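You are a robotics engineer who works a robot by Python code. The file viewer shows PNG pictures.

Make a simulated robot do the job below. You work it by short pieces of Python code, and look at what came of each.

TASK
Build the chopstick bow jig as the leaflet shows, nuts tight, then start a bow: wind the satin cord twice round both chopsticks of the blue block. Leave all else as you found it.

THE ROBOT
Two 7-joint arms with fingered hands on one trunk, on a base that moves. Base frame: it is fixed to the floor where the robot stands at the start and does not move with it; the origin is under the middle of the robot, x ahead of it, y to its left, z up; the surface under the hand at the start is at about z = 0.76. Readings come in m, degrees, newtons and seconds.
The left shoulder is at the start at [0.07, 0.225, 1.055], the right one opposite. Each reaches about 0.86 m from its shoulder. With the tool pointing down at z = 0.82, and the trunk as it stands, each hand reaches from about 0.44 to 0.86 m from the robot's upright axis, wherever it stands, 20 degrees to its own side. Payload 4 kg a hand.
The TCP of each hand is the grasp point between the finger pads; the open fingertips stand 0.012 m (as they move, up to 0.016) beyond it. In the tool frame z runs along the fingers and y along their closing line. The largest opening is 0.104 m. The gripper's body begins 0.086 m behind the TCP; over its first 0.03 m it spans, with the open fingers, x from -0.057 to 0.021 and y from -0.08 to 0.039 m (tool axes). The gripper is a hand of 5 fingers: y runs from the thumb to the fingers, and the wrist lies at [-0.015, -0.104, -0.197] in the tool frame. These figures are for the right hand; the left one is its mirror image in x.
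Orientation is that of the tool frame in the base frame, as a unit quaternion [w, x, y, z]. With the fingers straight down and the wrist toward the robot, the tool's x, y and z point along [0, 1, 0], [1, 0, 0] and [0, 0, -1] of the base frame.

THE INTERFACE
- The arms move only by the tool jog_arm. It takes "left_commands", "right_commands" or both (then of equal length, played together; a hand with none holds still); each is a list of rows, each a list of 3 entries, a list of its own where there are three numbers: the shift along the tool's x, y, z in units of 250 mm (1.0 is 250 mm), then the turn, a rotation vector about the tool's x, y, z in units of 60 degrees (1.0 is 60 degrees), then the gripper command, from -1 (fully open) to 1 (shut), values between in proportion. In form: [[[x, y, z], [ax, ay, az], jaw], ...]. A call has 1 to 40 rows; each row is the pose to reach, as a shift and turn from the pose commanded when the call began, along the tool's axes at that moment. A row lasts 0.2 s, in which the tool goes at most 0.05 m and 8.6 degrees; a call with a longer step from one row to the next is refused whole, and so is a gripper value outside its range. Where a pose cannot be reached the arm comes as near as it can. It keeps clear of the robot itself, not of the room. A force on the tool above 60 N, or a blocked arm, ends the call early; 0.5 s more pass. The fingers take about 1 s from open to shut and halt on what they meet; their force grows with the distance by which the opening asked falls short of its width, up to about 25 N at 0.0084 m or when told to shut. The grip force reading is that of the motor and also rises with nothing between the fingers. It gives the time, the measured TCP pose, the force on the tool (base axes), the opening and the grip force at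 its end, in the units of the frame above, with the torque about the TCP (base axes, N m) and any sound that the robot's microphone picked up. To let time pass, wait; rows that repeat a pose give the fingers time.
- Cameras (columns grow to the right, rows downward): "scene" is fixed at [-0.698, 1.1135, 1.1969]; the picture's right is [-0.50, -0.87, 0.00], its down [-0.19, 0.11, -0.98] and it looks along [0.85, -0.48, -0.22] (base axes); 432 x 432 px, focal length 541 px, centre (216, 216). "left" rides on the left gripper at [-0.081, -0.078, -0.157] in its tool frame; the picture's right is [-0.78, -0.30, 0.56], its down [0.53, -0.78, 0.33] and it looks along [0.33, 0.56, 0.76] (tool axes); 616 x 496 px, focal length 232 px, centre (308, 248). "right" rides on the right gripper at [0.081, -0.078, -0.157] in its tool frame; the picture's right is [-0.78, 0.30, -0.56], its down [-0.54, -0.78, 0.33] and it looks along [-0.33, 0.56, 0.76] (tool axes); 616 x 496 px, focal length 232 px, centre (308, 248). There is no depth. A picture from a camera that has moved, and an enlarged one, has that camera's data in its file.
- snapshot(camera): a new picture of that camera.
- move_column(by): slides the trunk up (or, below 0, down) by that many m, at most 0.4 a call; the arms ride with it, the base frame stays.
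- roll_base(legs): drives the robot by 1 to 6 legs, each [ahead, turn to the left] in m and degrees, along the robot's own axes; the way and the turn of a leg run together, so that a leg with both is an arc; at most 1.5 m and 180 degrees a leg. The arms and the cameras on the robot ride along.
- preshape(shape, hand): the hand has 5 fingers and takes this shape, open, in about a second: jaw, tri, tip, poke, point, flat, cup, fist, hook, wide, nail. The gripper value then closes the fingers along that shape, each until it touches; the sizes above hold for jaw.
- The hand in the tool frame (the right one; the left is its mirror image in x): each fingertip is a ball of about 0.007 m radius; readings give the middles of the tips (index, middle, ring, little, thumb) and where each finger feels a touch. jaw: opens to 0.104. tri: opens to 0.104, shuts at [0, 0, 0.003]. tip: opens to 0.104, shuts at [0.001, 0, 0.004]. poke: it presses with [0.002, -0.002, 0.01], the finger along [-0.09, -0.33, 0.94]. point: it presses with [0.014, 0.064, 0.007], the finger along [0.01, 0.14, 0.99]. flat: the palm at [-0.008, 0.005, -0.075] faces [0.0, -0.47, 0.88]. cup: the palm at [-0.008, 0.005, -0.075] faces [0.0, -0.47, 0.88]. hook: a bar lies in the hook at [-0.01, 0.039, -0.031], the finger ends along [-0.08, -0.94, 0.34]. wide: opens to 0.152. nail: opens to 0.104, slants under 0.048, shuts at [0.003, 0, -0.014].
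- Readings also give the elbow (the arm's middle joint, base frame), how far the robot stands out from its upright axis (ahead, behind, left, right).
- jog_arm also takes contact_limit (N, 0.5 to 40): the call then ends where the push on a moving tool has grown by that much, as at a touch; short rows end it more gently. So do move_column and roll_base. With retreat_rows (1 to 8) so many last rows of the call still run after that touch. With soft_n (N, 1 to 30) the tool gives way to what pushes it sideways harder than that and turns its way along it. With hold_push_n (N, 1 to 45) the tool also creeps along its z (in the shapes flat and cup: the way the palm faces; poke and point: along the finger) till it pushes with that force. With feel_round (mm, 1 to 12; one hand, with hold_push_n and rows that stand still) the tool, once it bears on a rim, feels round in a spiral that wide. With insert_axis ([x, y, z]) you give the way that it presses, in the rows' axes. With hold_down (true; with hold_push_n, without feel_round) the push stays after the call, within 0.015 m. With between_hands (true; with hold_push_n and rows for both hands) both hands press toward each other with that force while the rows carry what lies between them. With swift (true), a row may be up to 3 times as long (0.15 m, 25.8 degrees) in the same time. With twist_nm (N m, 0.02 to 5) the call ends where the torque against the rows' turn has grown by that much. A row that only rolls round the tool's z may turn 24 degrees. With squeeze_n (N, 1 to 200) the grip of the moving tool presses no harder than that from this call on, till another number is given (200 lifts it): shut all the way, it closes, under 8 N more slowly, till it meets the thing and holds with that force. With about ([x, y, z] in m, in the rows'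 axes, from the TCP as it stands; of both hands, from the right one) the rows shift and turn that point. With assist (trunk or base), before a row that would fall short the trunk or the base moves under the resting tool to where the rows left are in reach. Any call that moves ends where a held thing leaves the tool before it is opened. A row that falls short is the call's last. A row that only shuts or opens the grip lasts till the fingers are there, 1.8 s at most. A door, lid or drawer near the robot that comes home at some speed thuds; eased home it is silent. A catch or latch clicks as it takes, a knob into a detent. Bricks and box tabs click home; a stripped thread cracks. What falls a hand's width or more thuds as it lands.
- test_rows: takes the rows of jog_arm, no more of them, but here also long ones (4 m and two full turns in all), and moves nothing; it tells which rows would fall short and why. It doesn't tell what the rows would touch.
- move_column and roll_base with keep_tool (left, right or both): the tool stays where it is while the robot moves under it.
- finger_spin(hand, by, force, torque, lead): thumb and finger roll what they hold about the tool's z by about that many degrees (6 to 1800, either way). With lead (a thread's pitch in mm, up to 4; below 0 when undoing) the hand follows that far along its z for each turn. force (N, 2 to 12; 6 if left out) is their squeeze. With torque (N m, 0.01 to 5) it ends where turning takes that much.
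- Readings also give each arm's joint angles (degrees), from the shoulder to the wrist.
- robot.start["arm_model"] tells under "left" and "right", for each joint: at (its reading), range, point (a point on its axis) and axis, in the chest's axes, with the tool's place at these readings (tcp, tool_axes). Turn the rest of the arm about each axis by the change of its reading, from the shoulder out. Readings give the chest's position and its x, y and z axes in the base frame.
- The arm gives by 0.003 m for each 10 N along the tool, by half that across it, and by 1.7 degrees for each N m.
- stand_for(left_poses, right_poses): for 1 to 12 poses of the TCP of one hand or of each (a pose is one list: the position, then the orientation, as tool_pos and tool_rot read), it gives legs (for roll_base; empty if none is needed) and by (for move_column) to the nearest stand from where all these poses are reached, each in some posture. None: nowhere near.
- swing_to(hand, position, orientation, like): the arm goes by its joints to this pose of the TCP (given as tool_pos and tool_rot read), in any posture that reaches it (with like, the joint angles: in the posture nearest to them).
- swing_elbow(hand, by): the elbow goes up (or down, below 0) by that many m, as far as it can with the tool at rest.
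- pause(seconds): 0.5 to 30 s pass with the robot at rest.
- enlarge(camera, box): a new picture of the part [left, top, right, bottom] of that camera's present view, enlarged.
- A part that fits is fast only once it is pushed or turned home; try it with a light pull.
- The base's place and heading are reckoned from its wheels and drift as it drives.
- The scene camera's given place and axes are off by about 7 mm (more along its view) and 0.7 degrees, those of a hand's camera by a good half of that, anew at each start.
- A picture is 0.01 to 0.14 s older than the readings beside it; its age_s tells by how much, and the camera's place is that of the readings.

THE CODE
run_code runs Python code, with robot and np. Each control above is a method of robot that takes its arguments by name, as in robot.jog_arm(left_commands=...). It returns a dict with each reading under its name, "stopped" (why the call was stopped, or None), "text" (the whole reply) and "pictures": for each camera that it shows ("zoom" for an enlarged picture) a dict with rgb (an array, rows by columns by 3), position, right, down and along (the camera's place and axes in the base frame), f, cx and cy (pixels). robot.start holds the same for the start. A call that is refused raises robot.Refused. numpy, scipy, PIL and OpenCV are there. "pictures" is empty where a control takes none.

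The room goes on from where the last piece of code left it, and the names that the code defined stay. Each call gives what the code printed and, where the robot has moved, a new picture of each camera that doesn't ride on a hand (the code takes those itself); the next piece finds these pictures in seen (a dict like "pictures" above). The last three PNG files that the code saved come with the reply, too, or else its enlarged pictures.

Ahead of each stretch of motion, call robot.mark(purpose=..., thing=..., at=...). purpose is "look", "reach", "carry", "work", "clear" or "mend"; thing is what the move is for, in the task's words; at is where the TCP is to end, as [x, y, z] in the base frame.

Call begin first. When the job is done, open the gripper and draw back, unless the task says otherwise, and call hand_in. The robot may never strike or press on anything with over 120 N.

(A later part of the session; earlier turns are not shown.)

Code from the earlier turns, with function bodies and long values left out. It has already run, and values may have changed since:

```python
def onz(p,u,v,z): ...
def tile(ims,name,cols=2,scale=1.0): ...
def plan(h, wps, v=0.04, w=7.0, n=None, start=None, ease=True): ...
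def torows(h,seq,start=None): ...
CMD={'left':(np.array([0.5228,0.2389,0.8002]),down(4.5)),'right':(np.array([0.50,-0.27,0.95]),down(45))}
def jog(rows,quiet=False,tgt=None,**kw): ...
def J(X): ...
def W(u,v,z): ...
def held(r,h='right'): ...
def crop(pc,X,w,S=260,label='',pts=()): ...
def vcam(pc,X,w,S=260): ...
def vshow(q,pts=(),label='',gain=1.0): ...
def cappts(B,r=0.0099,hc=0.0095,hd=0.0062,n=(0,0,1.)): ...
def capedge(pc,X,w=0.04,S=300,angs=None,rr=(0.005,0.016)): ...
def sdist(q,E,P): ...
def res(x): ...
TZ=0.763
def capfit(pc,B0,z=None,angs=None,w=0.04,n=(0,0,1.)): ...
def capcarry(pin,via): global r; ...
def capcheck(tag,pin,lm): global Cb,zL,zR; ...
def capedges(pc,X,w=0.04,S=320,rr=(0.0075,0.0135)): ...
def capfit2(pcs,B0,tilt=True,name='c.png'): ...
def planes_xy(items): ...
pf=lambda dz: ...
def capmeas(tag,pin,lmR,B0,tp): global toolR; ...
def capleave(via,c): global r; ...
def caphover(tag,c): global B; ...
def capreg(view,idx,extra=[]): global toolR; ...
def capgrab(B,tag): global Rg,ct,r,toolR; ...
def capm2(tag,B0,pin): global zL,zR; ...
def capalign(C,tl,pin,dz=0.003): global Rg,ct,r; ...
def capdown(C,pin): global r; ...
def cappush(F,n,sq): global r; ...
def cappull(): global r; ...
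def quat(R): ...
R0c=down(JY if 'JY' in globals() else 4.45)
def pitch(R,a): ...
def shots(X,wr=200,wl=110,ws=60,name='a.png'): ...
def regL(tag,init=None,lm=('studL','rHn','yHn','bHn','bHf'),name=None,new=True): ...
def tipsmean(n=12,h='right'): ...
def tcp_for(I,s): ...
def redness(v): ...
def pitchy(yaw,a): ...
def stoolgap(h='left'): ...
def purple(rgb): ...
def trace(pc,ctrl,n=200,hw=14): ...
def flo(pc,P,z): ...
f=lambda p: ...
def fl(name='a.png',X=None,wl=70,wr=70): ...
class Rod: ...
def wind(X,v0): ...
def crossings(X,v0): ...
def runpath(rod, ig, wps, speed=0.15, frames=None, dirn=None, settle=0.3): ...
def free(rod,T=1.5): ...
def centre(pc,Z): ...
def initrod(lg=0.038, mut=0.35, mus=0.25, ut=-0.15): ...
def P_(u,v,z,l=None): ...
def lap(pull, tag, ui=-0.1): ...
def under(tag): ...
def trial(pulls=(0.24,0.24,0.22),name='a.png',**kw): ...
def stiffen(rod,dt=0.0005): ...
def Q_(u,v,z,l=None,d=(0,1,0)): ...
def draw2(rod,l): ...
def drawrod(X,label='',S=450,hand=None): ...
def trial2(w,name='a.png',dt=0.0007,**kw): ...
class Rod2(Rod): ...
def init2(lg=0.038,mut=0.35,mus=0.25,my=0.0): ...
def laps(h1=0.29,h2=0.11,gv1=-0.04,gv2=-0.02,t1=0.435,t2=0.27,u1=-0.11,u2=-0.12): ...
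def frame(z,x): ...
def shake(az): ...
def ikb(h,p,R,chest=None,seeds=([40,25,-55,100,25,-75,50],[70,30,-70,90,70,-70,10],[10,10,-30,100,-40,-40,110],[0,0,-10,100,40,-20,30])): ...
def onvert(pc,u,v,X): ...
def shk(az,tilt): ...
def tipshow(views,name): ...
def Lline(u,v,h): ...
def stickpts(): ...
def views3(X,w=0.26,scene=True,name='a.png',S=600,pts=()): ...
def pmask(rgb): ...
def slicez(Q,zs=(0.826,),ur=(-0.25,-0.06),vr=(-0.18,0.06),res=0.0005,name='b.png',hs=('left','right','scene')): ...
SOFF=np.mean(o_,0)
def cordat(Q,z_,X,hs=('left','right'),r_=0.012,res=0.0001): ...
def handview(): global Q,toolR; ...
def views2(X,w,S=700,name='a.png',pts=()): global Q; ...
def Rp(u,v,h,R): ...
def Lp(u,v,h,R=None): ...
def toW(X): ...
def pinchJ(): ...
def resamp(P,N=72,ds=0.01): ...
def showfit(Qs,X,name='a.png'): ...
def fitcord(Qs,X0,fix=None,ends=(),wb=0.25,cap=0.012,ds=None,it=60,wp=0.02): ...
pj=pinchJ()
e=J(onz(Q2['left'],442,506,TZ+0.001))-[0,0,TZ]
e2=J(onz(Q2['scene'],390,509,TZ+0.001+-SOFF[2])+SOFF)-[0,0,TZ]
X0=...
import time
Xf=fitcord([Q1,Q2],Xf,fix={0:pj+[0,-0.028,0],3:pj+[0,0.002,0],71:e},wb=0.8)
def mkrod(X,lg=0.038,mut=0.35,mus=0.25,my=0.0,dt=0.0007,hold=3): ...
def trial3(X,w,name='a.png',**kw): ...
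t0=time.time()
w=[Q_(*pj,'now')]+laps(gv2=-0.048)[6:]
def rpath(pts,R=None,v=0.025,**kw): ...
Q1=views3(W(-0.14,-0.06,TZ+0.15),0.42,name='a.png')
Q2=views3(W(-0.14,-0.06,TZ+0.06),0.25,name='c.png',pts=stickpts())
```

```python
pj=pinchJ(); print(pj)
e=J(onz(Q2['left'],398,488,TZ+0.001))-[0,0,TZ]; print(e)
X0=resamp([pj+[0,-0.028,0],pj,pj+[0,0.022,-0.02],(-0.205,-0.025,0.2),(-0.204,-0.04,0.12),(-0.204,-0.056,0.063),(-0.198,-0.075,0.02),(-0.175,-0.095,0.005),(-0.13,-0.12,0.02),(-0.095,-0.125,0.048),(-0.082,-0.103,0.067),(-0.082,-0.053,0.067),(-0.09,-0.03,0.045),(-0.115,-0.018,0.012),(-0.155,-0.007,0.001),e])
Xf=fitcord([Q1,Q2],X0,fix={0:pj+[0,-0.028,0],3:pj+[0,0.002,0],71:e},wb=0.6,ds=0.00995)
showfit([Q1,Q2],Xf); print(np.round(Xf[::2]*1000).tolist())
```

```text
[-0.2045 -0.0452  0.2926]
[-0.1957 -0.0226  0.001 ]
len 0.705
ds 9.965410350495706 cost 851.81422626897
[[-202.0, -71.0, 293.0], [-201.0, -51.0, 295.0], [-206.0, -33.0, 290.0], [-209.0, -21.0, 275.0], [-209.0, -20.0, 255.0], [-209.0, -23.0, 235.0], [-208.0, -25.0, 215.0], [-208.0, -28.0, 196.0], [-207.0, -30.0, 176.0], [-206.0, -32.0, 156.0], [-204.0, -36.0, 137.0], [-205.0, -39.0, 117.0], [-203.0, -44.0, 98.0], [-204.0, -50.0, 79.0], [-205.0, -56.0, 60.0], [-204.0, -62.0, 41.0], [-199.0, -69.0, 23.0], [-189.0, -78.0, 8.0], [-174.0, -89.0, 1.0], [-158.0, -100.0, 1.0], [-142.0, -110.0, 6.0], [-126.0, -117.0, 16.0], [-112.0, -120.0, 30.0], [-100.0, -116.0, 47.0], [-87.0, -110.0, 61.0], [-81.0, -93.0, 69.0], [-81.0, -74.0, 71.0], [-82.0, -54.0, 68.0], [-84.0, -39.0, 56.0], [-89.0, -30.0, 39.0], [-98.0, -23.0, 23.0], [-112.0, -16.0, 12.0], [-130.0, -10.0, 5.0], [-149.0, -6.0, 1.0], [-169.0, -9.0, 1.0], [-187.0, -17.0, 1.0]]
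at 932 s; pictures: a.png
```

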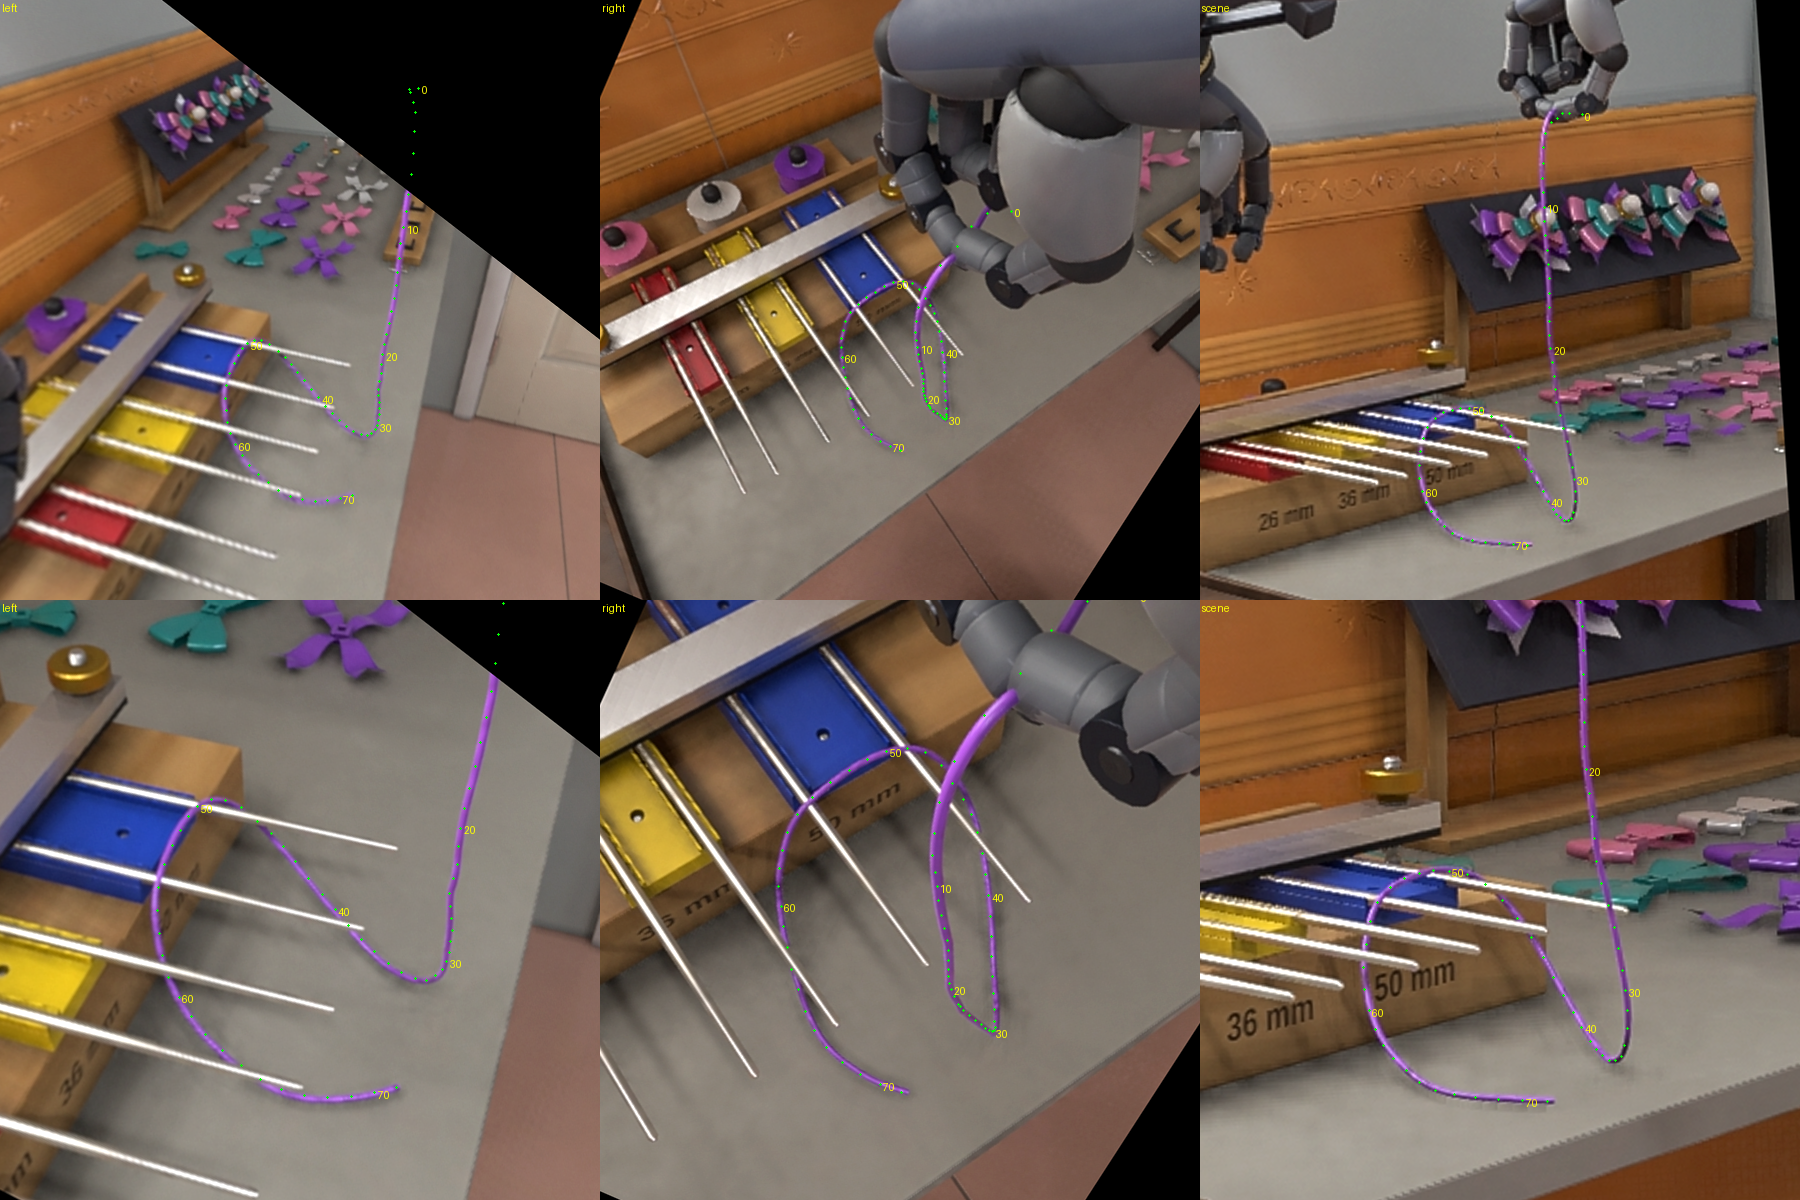

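```python
def cross63(X,z=0.063):
    i=np.nonzero((X[:-1,2]-z)*(X[1:,2]-z)<0)[0][0]; t=(z-X[i,2])/(X[i+1,2]-X[i,2]); return X[i]+t*(X[i+1]-X[i])
def probe(X,pts,**kw):
    rod=mkrod(X,**kw); log=[]; st=rod.step
    def step(fix):
        st(fix)
        if rod.cnt%70==0: log.append(cross63(rod.X)[:2])
    rod.step=step
    runpath(rod,3,[Q_(*p) for p in pts],speed=0.1); del rod.step; log=np.array(log); k=np.argmax(log[:,0]>-0.171)
    print(kw,'start',np.round(log[3]*1000),'at tips',np.round(log[k]*1000),'end',np.round(log[-1]*1000),crossings(rod.X,-0.078)); return rod
for gv in (-0.015,0.0,0.015):
    print(gv)
    for kw in (dict(),dict(mut=0.7,mus=0.5),dict(lg=0.033,mut=0.5,my=1.0)):
        probe(Xf,[pj,(-0.203,gv-0.008,0.295),(-0.18,gv,0.298),(-0.14,gv-0.005,0.305),(-0.115,-0.03,0.35)],**kw)
```

```text
-0.015
{} start [-201.  -43.] at tips [-167.  -14.] end [-109.  -31.] b-101/9 T-83/73
{'mut': 0.7, 'mus': 0.5} start [-200.  -45.] at tips [-167.  -19.] end [-108.  -32.] b-100/11 T-83/73
{'lg': 0.033, 'mut': 0.5, 'my': 1.0} start [-201.  -45.] at tips [-167.  -22.] end [-104.  -32.] b-97/8 T-84/73
0.0
{} start [-201.  -43.] at tips [-169.   -3.] end [-110.   -3.] b-101/18 T-82/74
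{'mut': 0.7, 'mus': 0.5} start [-200.  -45.] at tips [-170.  -12.] end [-112.  -34.] b-104/11 T-83/73
{'lg': 0.033, 'mut': 0.5, 'my': 1.0} start [-201.  -45.] at tips [-169.  -11.] end [-108.  -34.] b-99/8 T-84/72
0.015
{} start [-201.  -43.] at tips [-166.    6.] end [-109.   -3.] b-102/19 T-82/74
{'mut': 0.7, 'mus': 0.5} start [-200.  -45.] at tips [-170.    4.] end [-112.   -3.] b-102/21 T-82/73
{'lg': 0.033, 'mut': 0.5, 'my': 1.0} start [-201.  -45.] at tips [-171.    2.] end [-107.   -3.] b-98/20 T-83/73
at 932 s; pictures: none, as the robot has not moved
```

```python
r=rpath([(-0.202,-0.026,0.294),(-0.187,-0.017,0.297)],v=0.015)
Q2=views3(W(-0.14,-0.06,TZ+0.06),0.25,name='c.png',pts=stickpts())
slicez(Q2,(0.826,0.84,0.81),name=None)
```

```text
t=933.2 right: pos [ 0.4348 -0.0385  1.0488] yaw 4.37 z [-0.0015  0.0014 -1.    ] F [0.1, -0.4, 0.0] T [-0.01, 0.03, 0.0] w 0.0 g 14.5 stop None
    right joints allow a turn about the tool's z of: [130.0, -220.0]
    meas-cmd mm [1.1 1.1 1.8] deg [ 0.08  0.08 -0.08]
h 63: [(-79, -70), (-88, -107), (-160, -27), (-181, -35), (-184, -25)]
h 77: [(-86, -66), (-90, -37), (-153, -31), (-179, -36), (-185, 4), (-184, -22)]
h 47: [(-70, -88), (-76, -52), (-76, -53), (-80, -45), (-79, -46), (-80, -44), (-89, -32), (-101, -113), (-165, -28), (-180, -37), (-182, -33), (-183, -29)]
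at 934 s; pictures: scene, c.png
```

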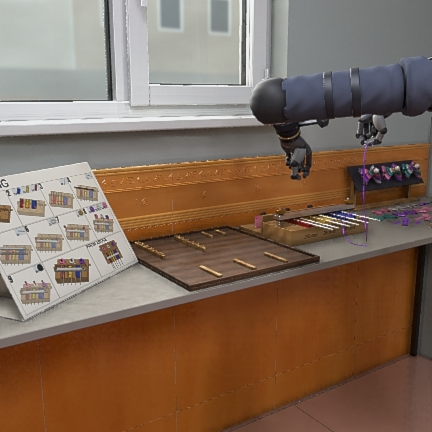

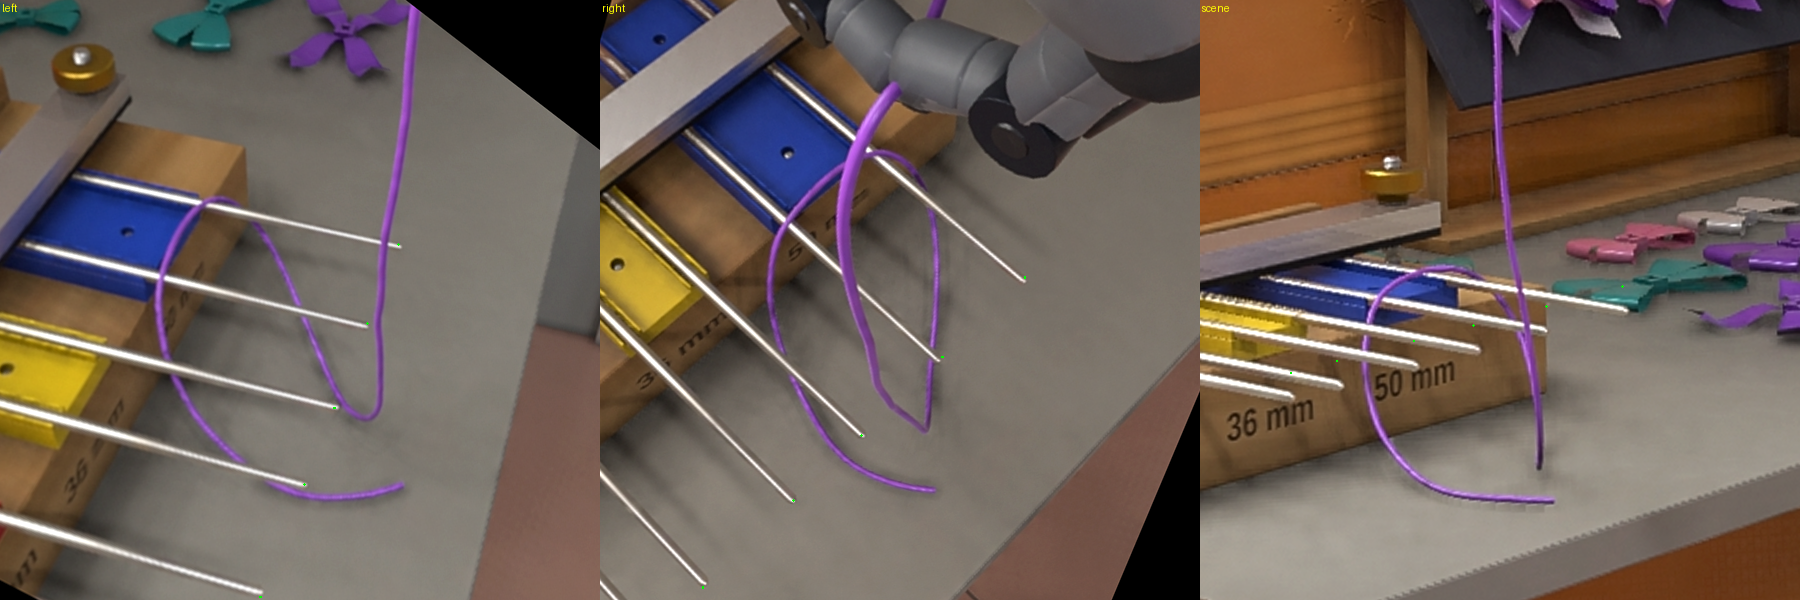

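```python
r=rpath([(-0.16,-0.025,0.303),(-0.125,-0.038,0.325),(-0.105,-0.047,0.37),(-0.10,-0.05,0.42,0.015)],v=0.02)
Q1=views3(W(-0.12,-0.06,TZ+0.2),0.5,name='a.png'); Q2=views3(W(-0.12,-0.06,TZ+0.05),0.22,name='c.png',pts=stickpts())
slicez(Q2,(0.826,0.84,0.81),name=None)
```

```text
t=936.3 right: pos [ 0.5223 -0.0653  1.1707] yaw 4.37 z [-0.0015  0.0014 -1.    ] F [0.7, 0.1, 0.5] T [-0.05, -0.02, -0.02] w 0.0 g 14.4 stop None
    right joints allow a turn about the tool's z of: [100.0, -120.0]
    meas-cmd mm [-0.7  0.5  0.7] deg [ 0.08  0.08 -0.08]
h 63: [(-78, -59), (-91, -106), (-118, -78), (-125, -47)]
h 77: [(-85, -40), (-81, -65), (-80, -75), (-92, -27), (-94, -102), (-118, -77), (-123, -66), (-126, -40)]
h 47: [(-67, -75), (-81, -44), (-91, -111), (-115, -85), (-121, -61)]
at 938 s; pictures: scene, a.png, c.png
```

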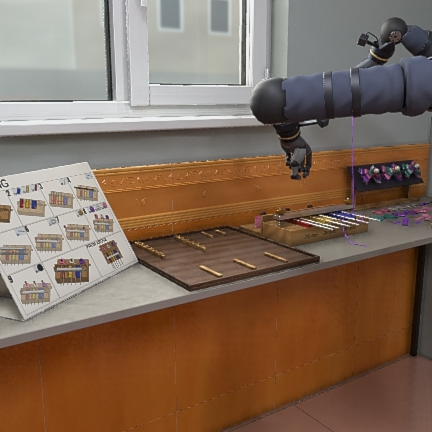

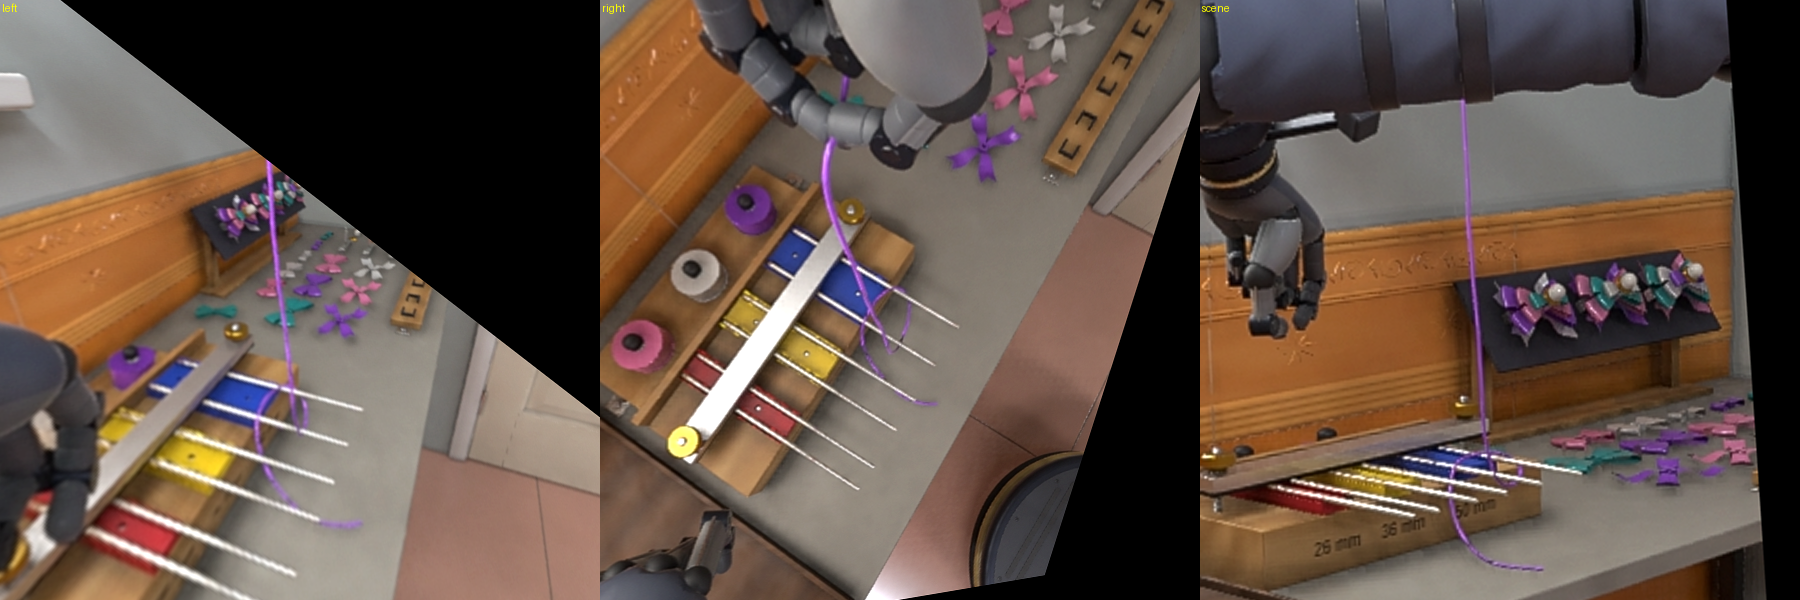

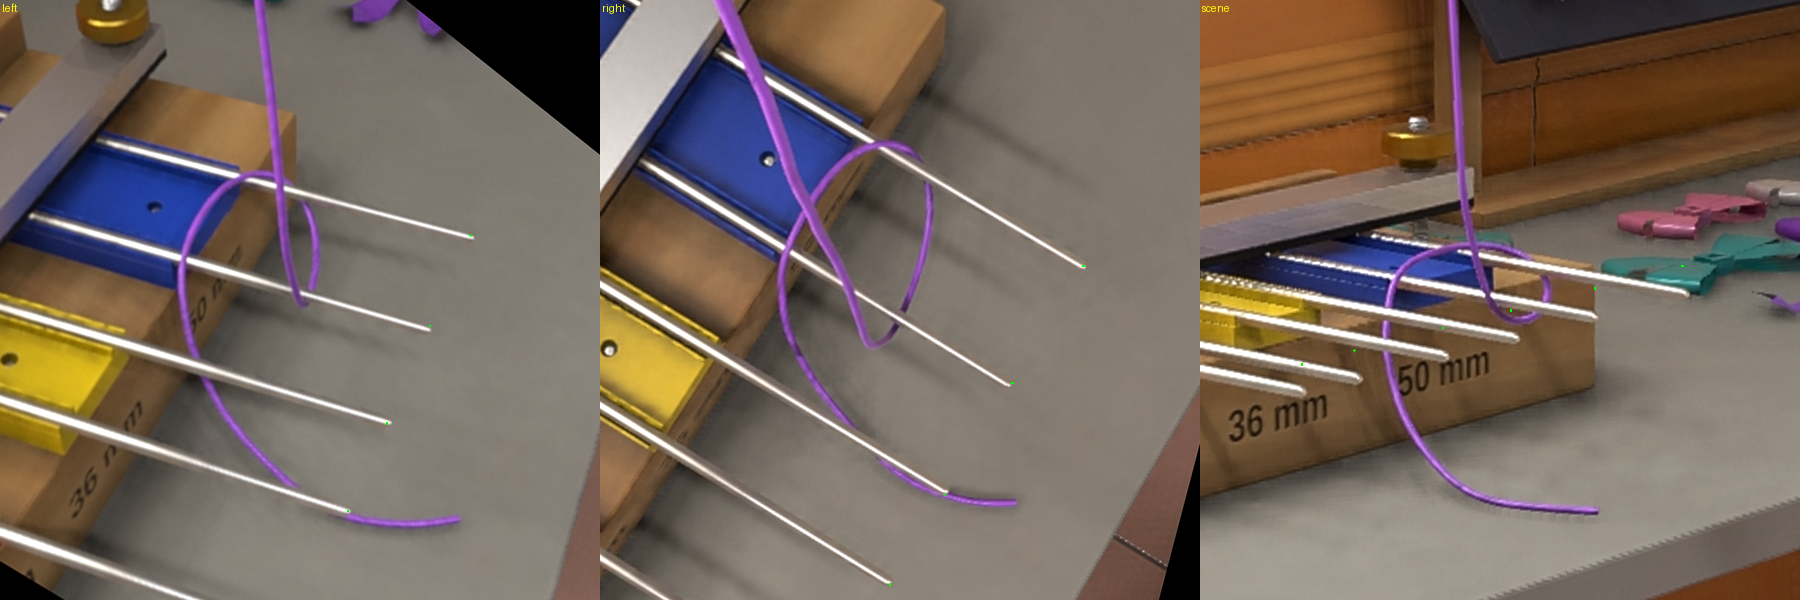

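```python
Xprev=Xf.copy(); pjprev=pj.copy()
pj=pinchJ(); print(pj)
e=J(onz(Q2['left'],460,519,TZ+0.001))-[0,0,TZ]; print(e)
X0=resamp([pj+[0,-0.028,0],pj,pj+[0,0.02,-0.02],(-0.107,-0.033,0.3),(-0.117,-0.04,0.15),(-0.125,-0.047,0.063),(-0.122,-0.06,0.045),(-0.115,-0.085,0.04),(-0.10,-0.108,0.052),(-0.088,-0.103,0.067),(-0.08,-0.078,0.072),(-0.082,-0.053,0.067),(-0.09,-0.03,0.045),(-0.115,-0.018,0.012),(-0.155,-0.007,0.001),e])
Xf=fitcord([Q1,Q2],X0,fix={0:pj+[0,-0.028,0],3:pj+[0,0.002,0],71:e},wb=0.4,ds=0.00995)
showfit([Q1,Q2],Xf); print([(i,)+tuple(np.round(Xf[i]*1000).astype(int).tolist()) for i in range(34,72)])
```

```text
[-0.1006 -0.0495  0.4207]
[-0.1964 -0.0237  0.001 ]
len 0.717
ds 9.969658894885615 cost 1810.7672903500365
[(34, -123, -33, 122), (35, -122, -35, 112), (36, -121, -37, 102), (37, -120, -40, 93), (38, -119, -43, 83), (39, -120, -48, 75), (40, -121, -55, 67), (41, -124, -61, 60), (42, -123, -68, 53), (43, -119, -76, 50), (44, -115, -85, 50), (45, -112, -94, 53), (46, -106, -102, 52), (47, -99, -108, 53), (48, -92, -109, 61), (49, -87, -103, 67), (50, -81, -95, 69), (51, -78, -86, 71), (52, -77, -76, 70), (53, -77, -66, 70), (54, -77, -56, 67), (55, -78, -48, 62), (56, -82, -40, 57), (57, -87, -33, 51), (58, -94, -26, 48), (59, -99, -22, 40), (60, -100, -23, 30), (61, -104, -23, 21), (62, -111, -20, 15), (63, -120, -17, 12), (64, -129, -14, 8), (65, -139, -12, 5), (66, -149, -11, 2), (67, -159, -10, 1), (68, -169, -11, 1), (69, -178, -14, 1), (70, -187, -18, 1), (71, -195, -23, 1)]
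at 938 s; pictures: a.png
```

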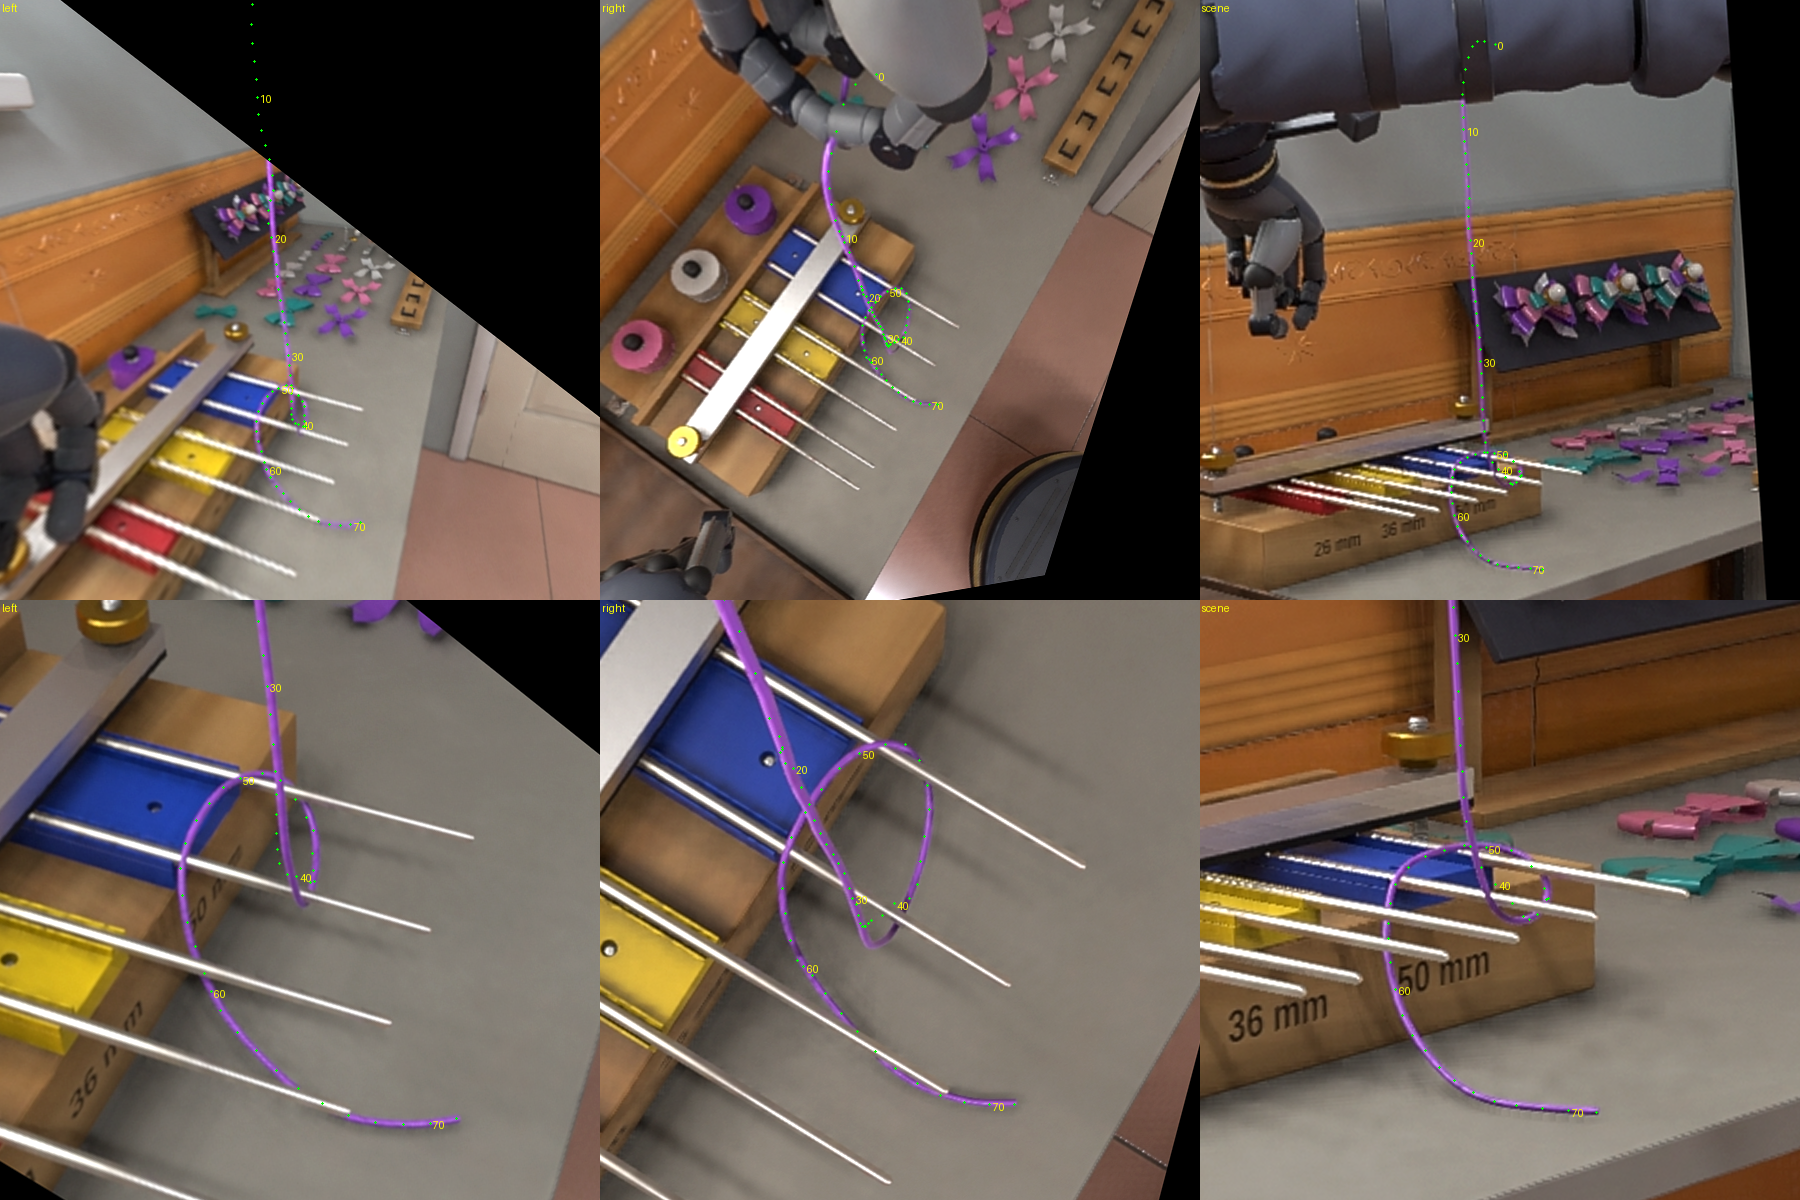

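```python
done=[Q_(*pjprev),Q_(-0.202,-0.026,0.294),Q_(-0.187,-0.017,0.297),Q_(-0.16,-0.025,0.303),Q_(-0.125,-0.038,0.325),Q_(-0.105,-0.047,0.37),Q_(-0.10,-0.05,0.42)]
import os; print(os.cpu_count())
RODS={}
for kw in (dict(),dict(mut=0.6,mus=0.5),dict(mut=0.8,mus=0.8),dict(lg=0.033,mut=0.6,mus=0.5),dict(lg=0.033,mut=0.6,mus=0.5,my=3.0),dict(lg=0.043,mut=0.6,mus=0.5)):
    rod=mkrod(Xprev,**kw); runpath(rod,3,done,speed=0.1); RODS[str(kw)]=rod
    print(kw,np.round(cross63(rod.X)*1000),crossings(rod.X,-0.078),np.round(rod.X[-1]*1000))
```

```text
2
{} [-116.  -49.   63.] T-100/415 b-113/45 T-76/73 [-199.   -9.    1.]
{'mut': 0.6, 'mus': 0.5} [-116.  -49.   63.] T-100/415 b-111/45 T-77/73 [-199.  -13.    1.]
{'mut': 0.8, 'mus': 0.8} [-115.  -49.   63.] T-100/415 b-111/45 T-79/72 [-199.  -16.    1.]
{'lg': 0.033, 'mut': 0.6, 'mus': 0.5} [-108.  -49.   63.] T-99/414 b-106/43 T-80/72 [-198.  -16.    1.]
{'lg': 0.033, 'mut': 0.6, 'mus': 0.5, 'my': 3.0} [-108.  -49.   63.] T-99/414 b-106/43 T-80/72 [-199.  -15.    1.]
{'lg': 0.043, 'mut': 0.6, 'mus': 0.5} [-122.  -49.   63.] T-99/417 b-116/48 T-74/73 [-199.  -11.    1.]
at 938 s; pictures: none, as the robot has not moved
```

```python
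import copy
def rest(uin=-0.03,t1=0.425,h2=0.11,gv2=-0.045,t2=0.275,uin2=-0.05):
    w=[Q_(uin,-0.06,t1,'in'),Q_(uin,-0.18,t1-0.025),Q_(uin-0.01,-0.28,t1-0.105,'over'),Q_(-0.09,-0.28,h2+0.07,'down'),Q_(-0.16,-0.23,h2),Q_(-0.205,-0.15,h2,'front'),Q_(-0.21,-0.08,h2),Q_(-0.205,gv2,h2,'atgap'),Q_(-0.15,gv2-0.005,h2+0.01),Q_(-0.115,-0.05,h2+0.06,'rise'),Q_(-0.10,-0.05,t2-0.015,'taut'),Q_(uin2,-0.06,t2,'in')]
    w+=[Q_(uin2-0.01,-0.15,t2-0.02),Q_(uin2-0.03,-0.235,0.16,'over'),Q_(-0.105,-0.24,0.015,'end')]
    return w
def cont(rod0,w,name='a.png',speed=0.12):
    rod=copy.deepcopy(rod0); fr=[]; runpath(rod,3,w,frames=fr,speed=speed); free(rod,1.5)
    lab='free %.2f %.2f %.2f y%.2f\n'%(wind(rod.X,-0.053),wind(rod.X,-0.078),wind(rod.X,-0.103),wind(rod.X,-0.007))+crossings(rod.X,-0.078); print(lab,'| A:',crossings(rod.X,-0.053),'| B:',crossings(rod.X,-0.103),np.round(rod.X[-1]*1000))
    fr.append(drawrod(rod.X,lab))
    if name: tile(fr,name,6)
    return rod
r43=RODS[str(dict(lg=0.043,mut=0.6,mus=0.5))]; r38=RODS[str(dict())]
a_=cont(r43,rest(),'a.png'); b_=cont(r43,rest(uin=0.02,t1=0.415,uin2=-0.02,t2=0.265),'b.png')
```

```text
free -2.71 -2.68 -2.66 y0.20
T-107/75 b-82/30 T-70/78 b-81/27 T-67/74 | A: T-99/68 b-88/42 T-71/69 b-78/40 T-69/67 | B: T-110/66 b-78/43 T-73/68 b-79/37 T-70/67 [-172.  -12.    1.]
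free -2.70 -2.67 -2.66 y0.20
T-65/76 b-83/37 T-68/77 b-82/23 T-67/74 | A: T-70/69 b-77/49 T-69/67 b-79/33 T-67/67 | B: T-69/67 b-80/49 T-74/69 b-81/34 T-72/67 [-156.  -10.    1.]
at 938 s; pictures: a.png, b.png
```

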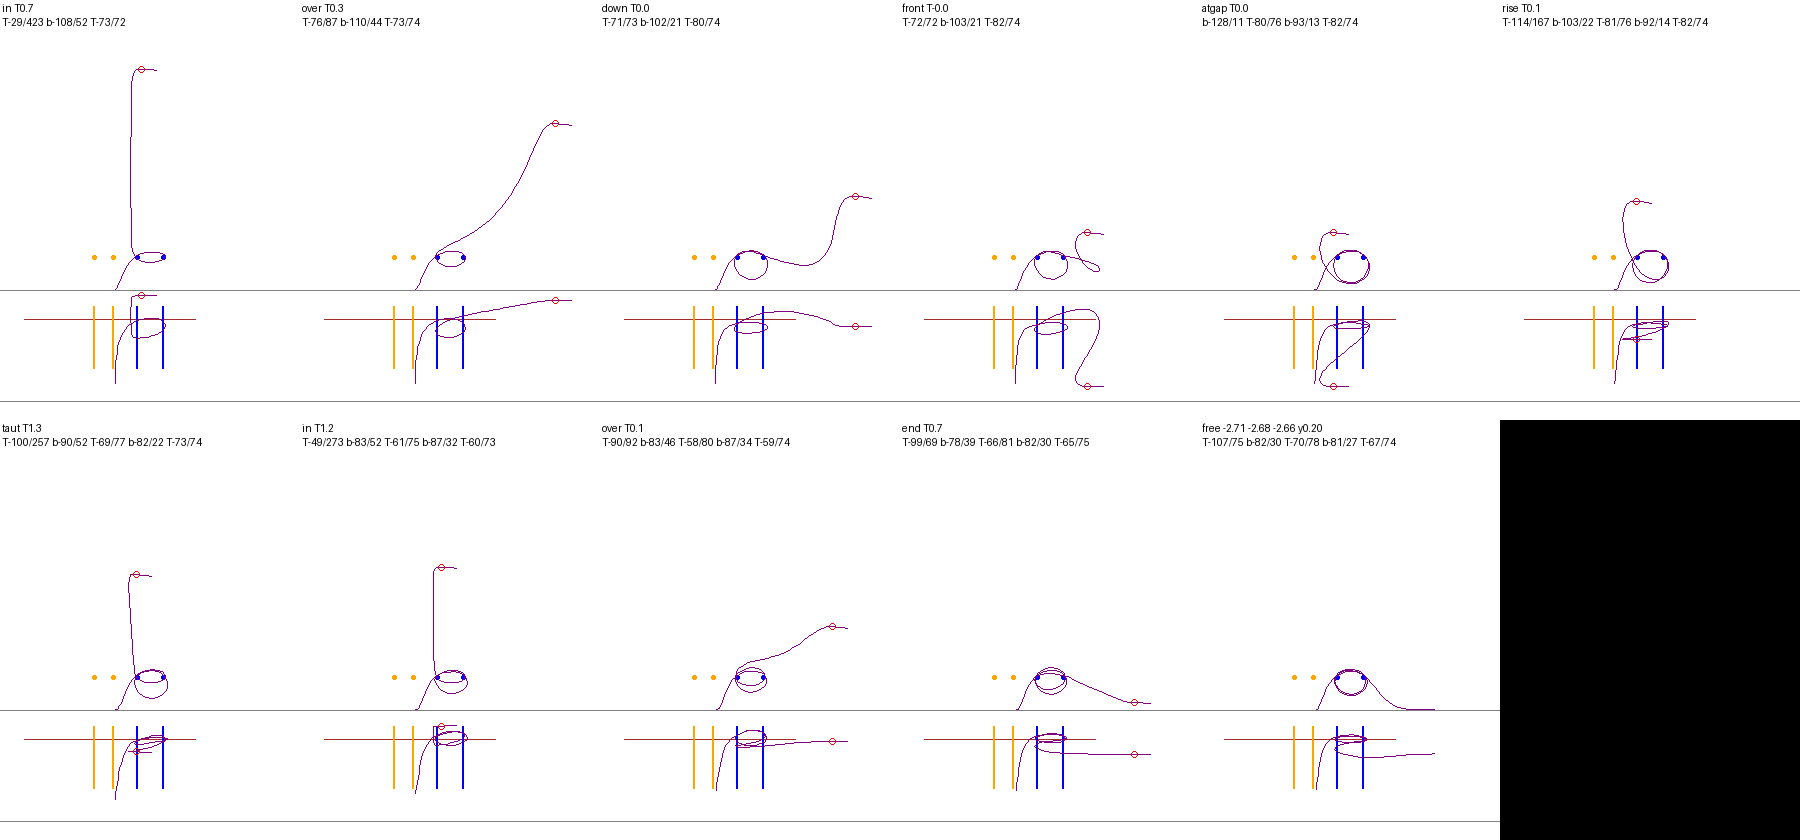

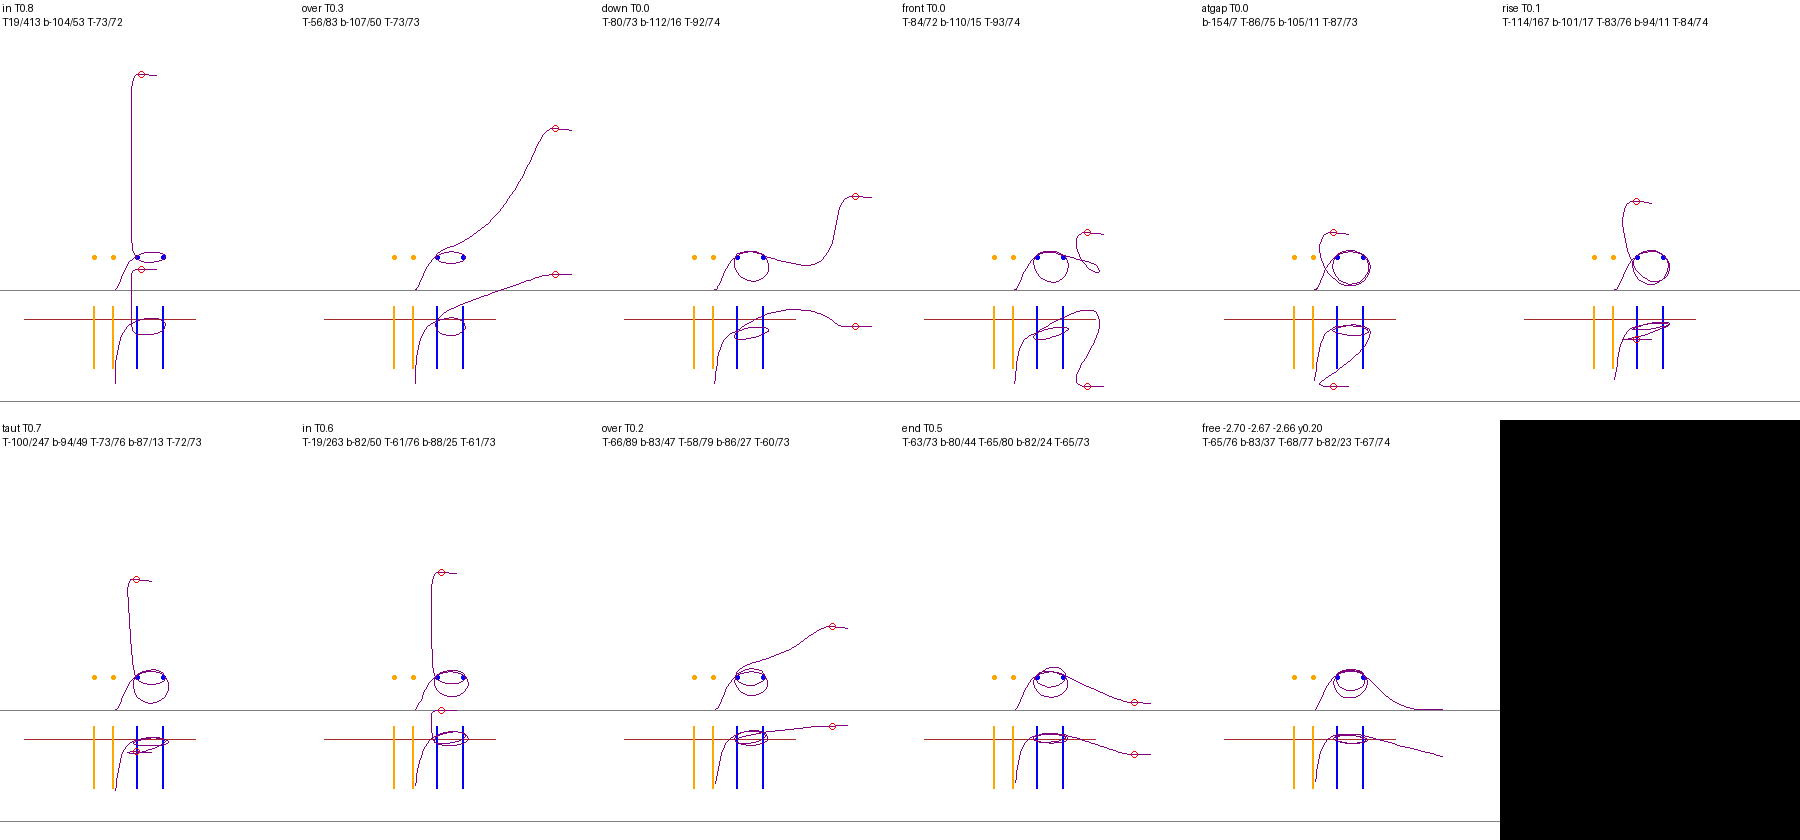

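```python
def lap2a(uin=-0.075,t1=0.428,h2=0.115,gv2=-0.045):
    return [Q_(uin,-0.06,t1,'in'),Q_(uin,-0.18,t1-0.022),Q_(uin-0.005,-0.28,t1-0.105,'over'),Q_(-0.11,-0.265,h2+0.08,'down'),Q_(-0.165,-0.215,h2+0.01),Q_(-0.205,-0.15,h2,'front'),Q_(-0.21,-0.08,h2),Q_(-0.205,gv2,h2,'atgap')]
def lap2b(h2=0.115,gv2=-0.045,t2=0.275,u2=-0.10):
    return [Q_(-0.15,gv2-0.005,h2+0.01),Q_(-0.12,-0.05,h2+0.06,'rise'),Q_(u2,-0.05,t2,'taut')]
def fin3(u2=-0.10,t2=0.275): return [Q_(u2,-0.15,t2-0.02),Q_(u2,-0.235,0.16,'over'),Q_(-0.115,-0.24,0.015,'end')]
r33=RODS[str(dict(lg=0.033,mut=0.6,mus=0.5))]
for nm,rd in (('a.png',r43),('b.png',r38)):
    cont(rd,lap2a()+lap2b()+fin3(),nm)
```

```text
free -1.70 -1.67 -2.65 y0.21
T-80/72 b-103/16 T-80/75 | A: T-83/67 b-98/25 T-79/66 | B: T-155/66 b-122/59 T-93/66 b-101/29 T-88/67 [-199.  -10.    1.]
free -2.70 -2.67 -2.65 y0.21
T-116/75 b-86/38 T-71/79 b-80/36 T-68/75 | A: T-107/69 b-95/51 T-73/69 b-77/49 T-71/67 | B: T-118/67 b-79/50 T-74/69 b-77/48 T-71/68 [-188.   -7.    1.]
at 938 s; pictures: a.png, b.png
```

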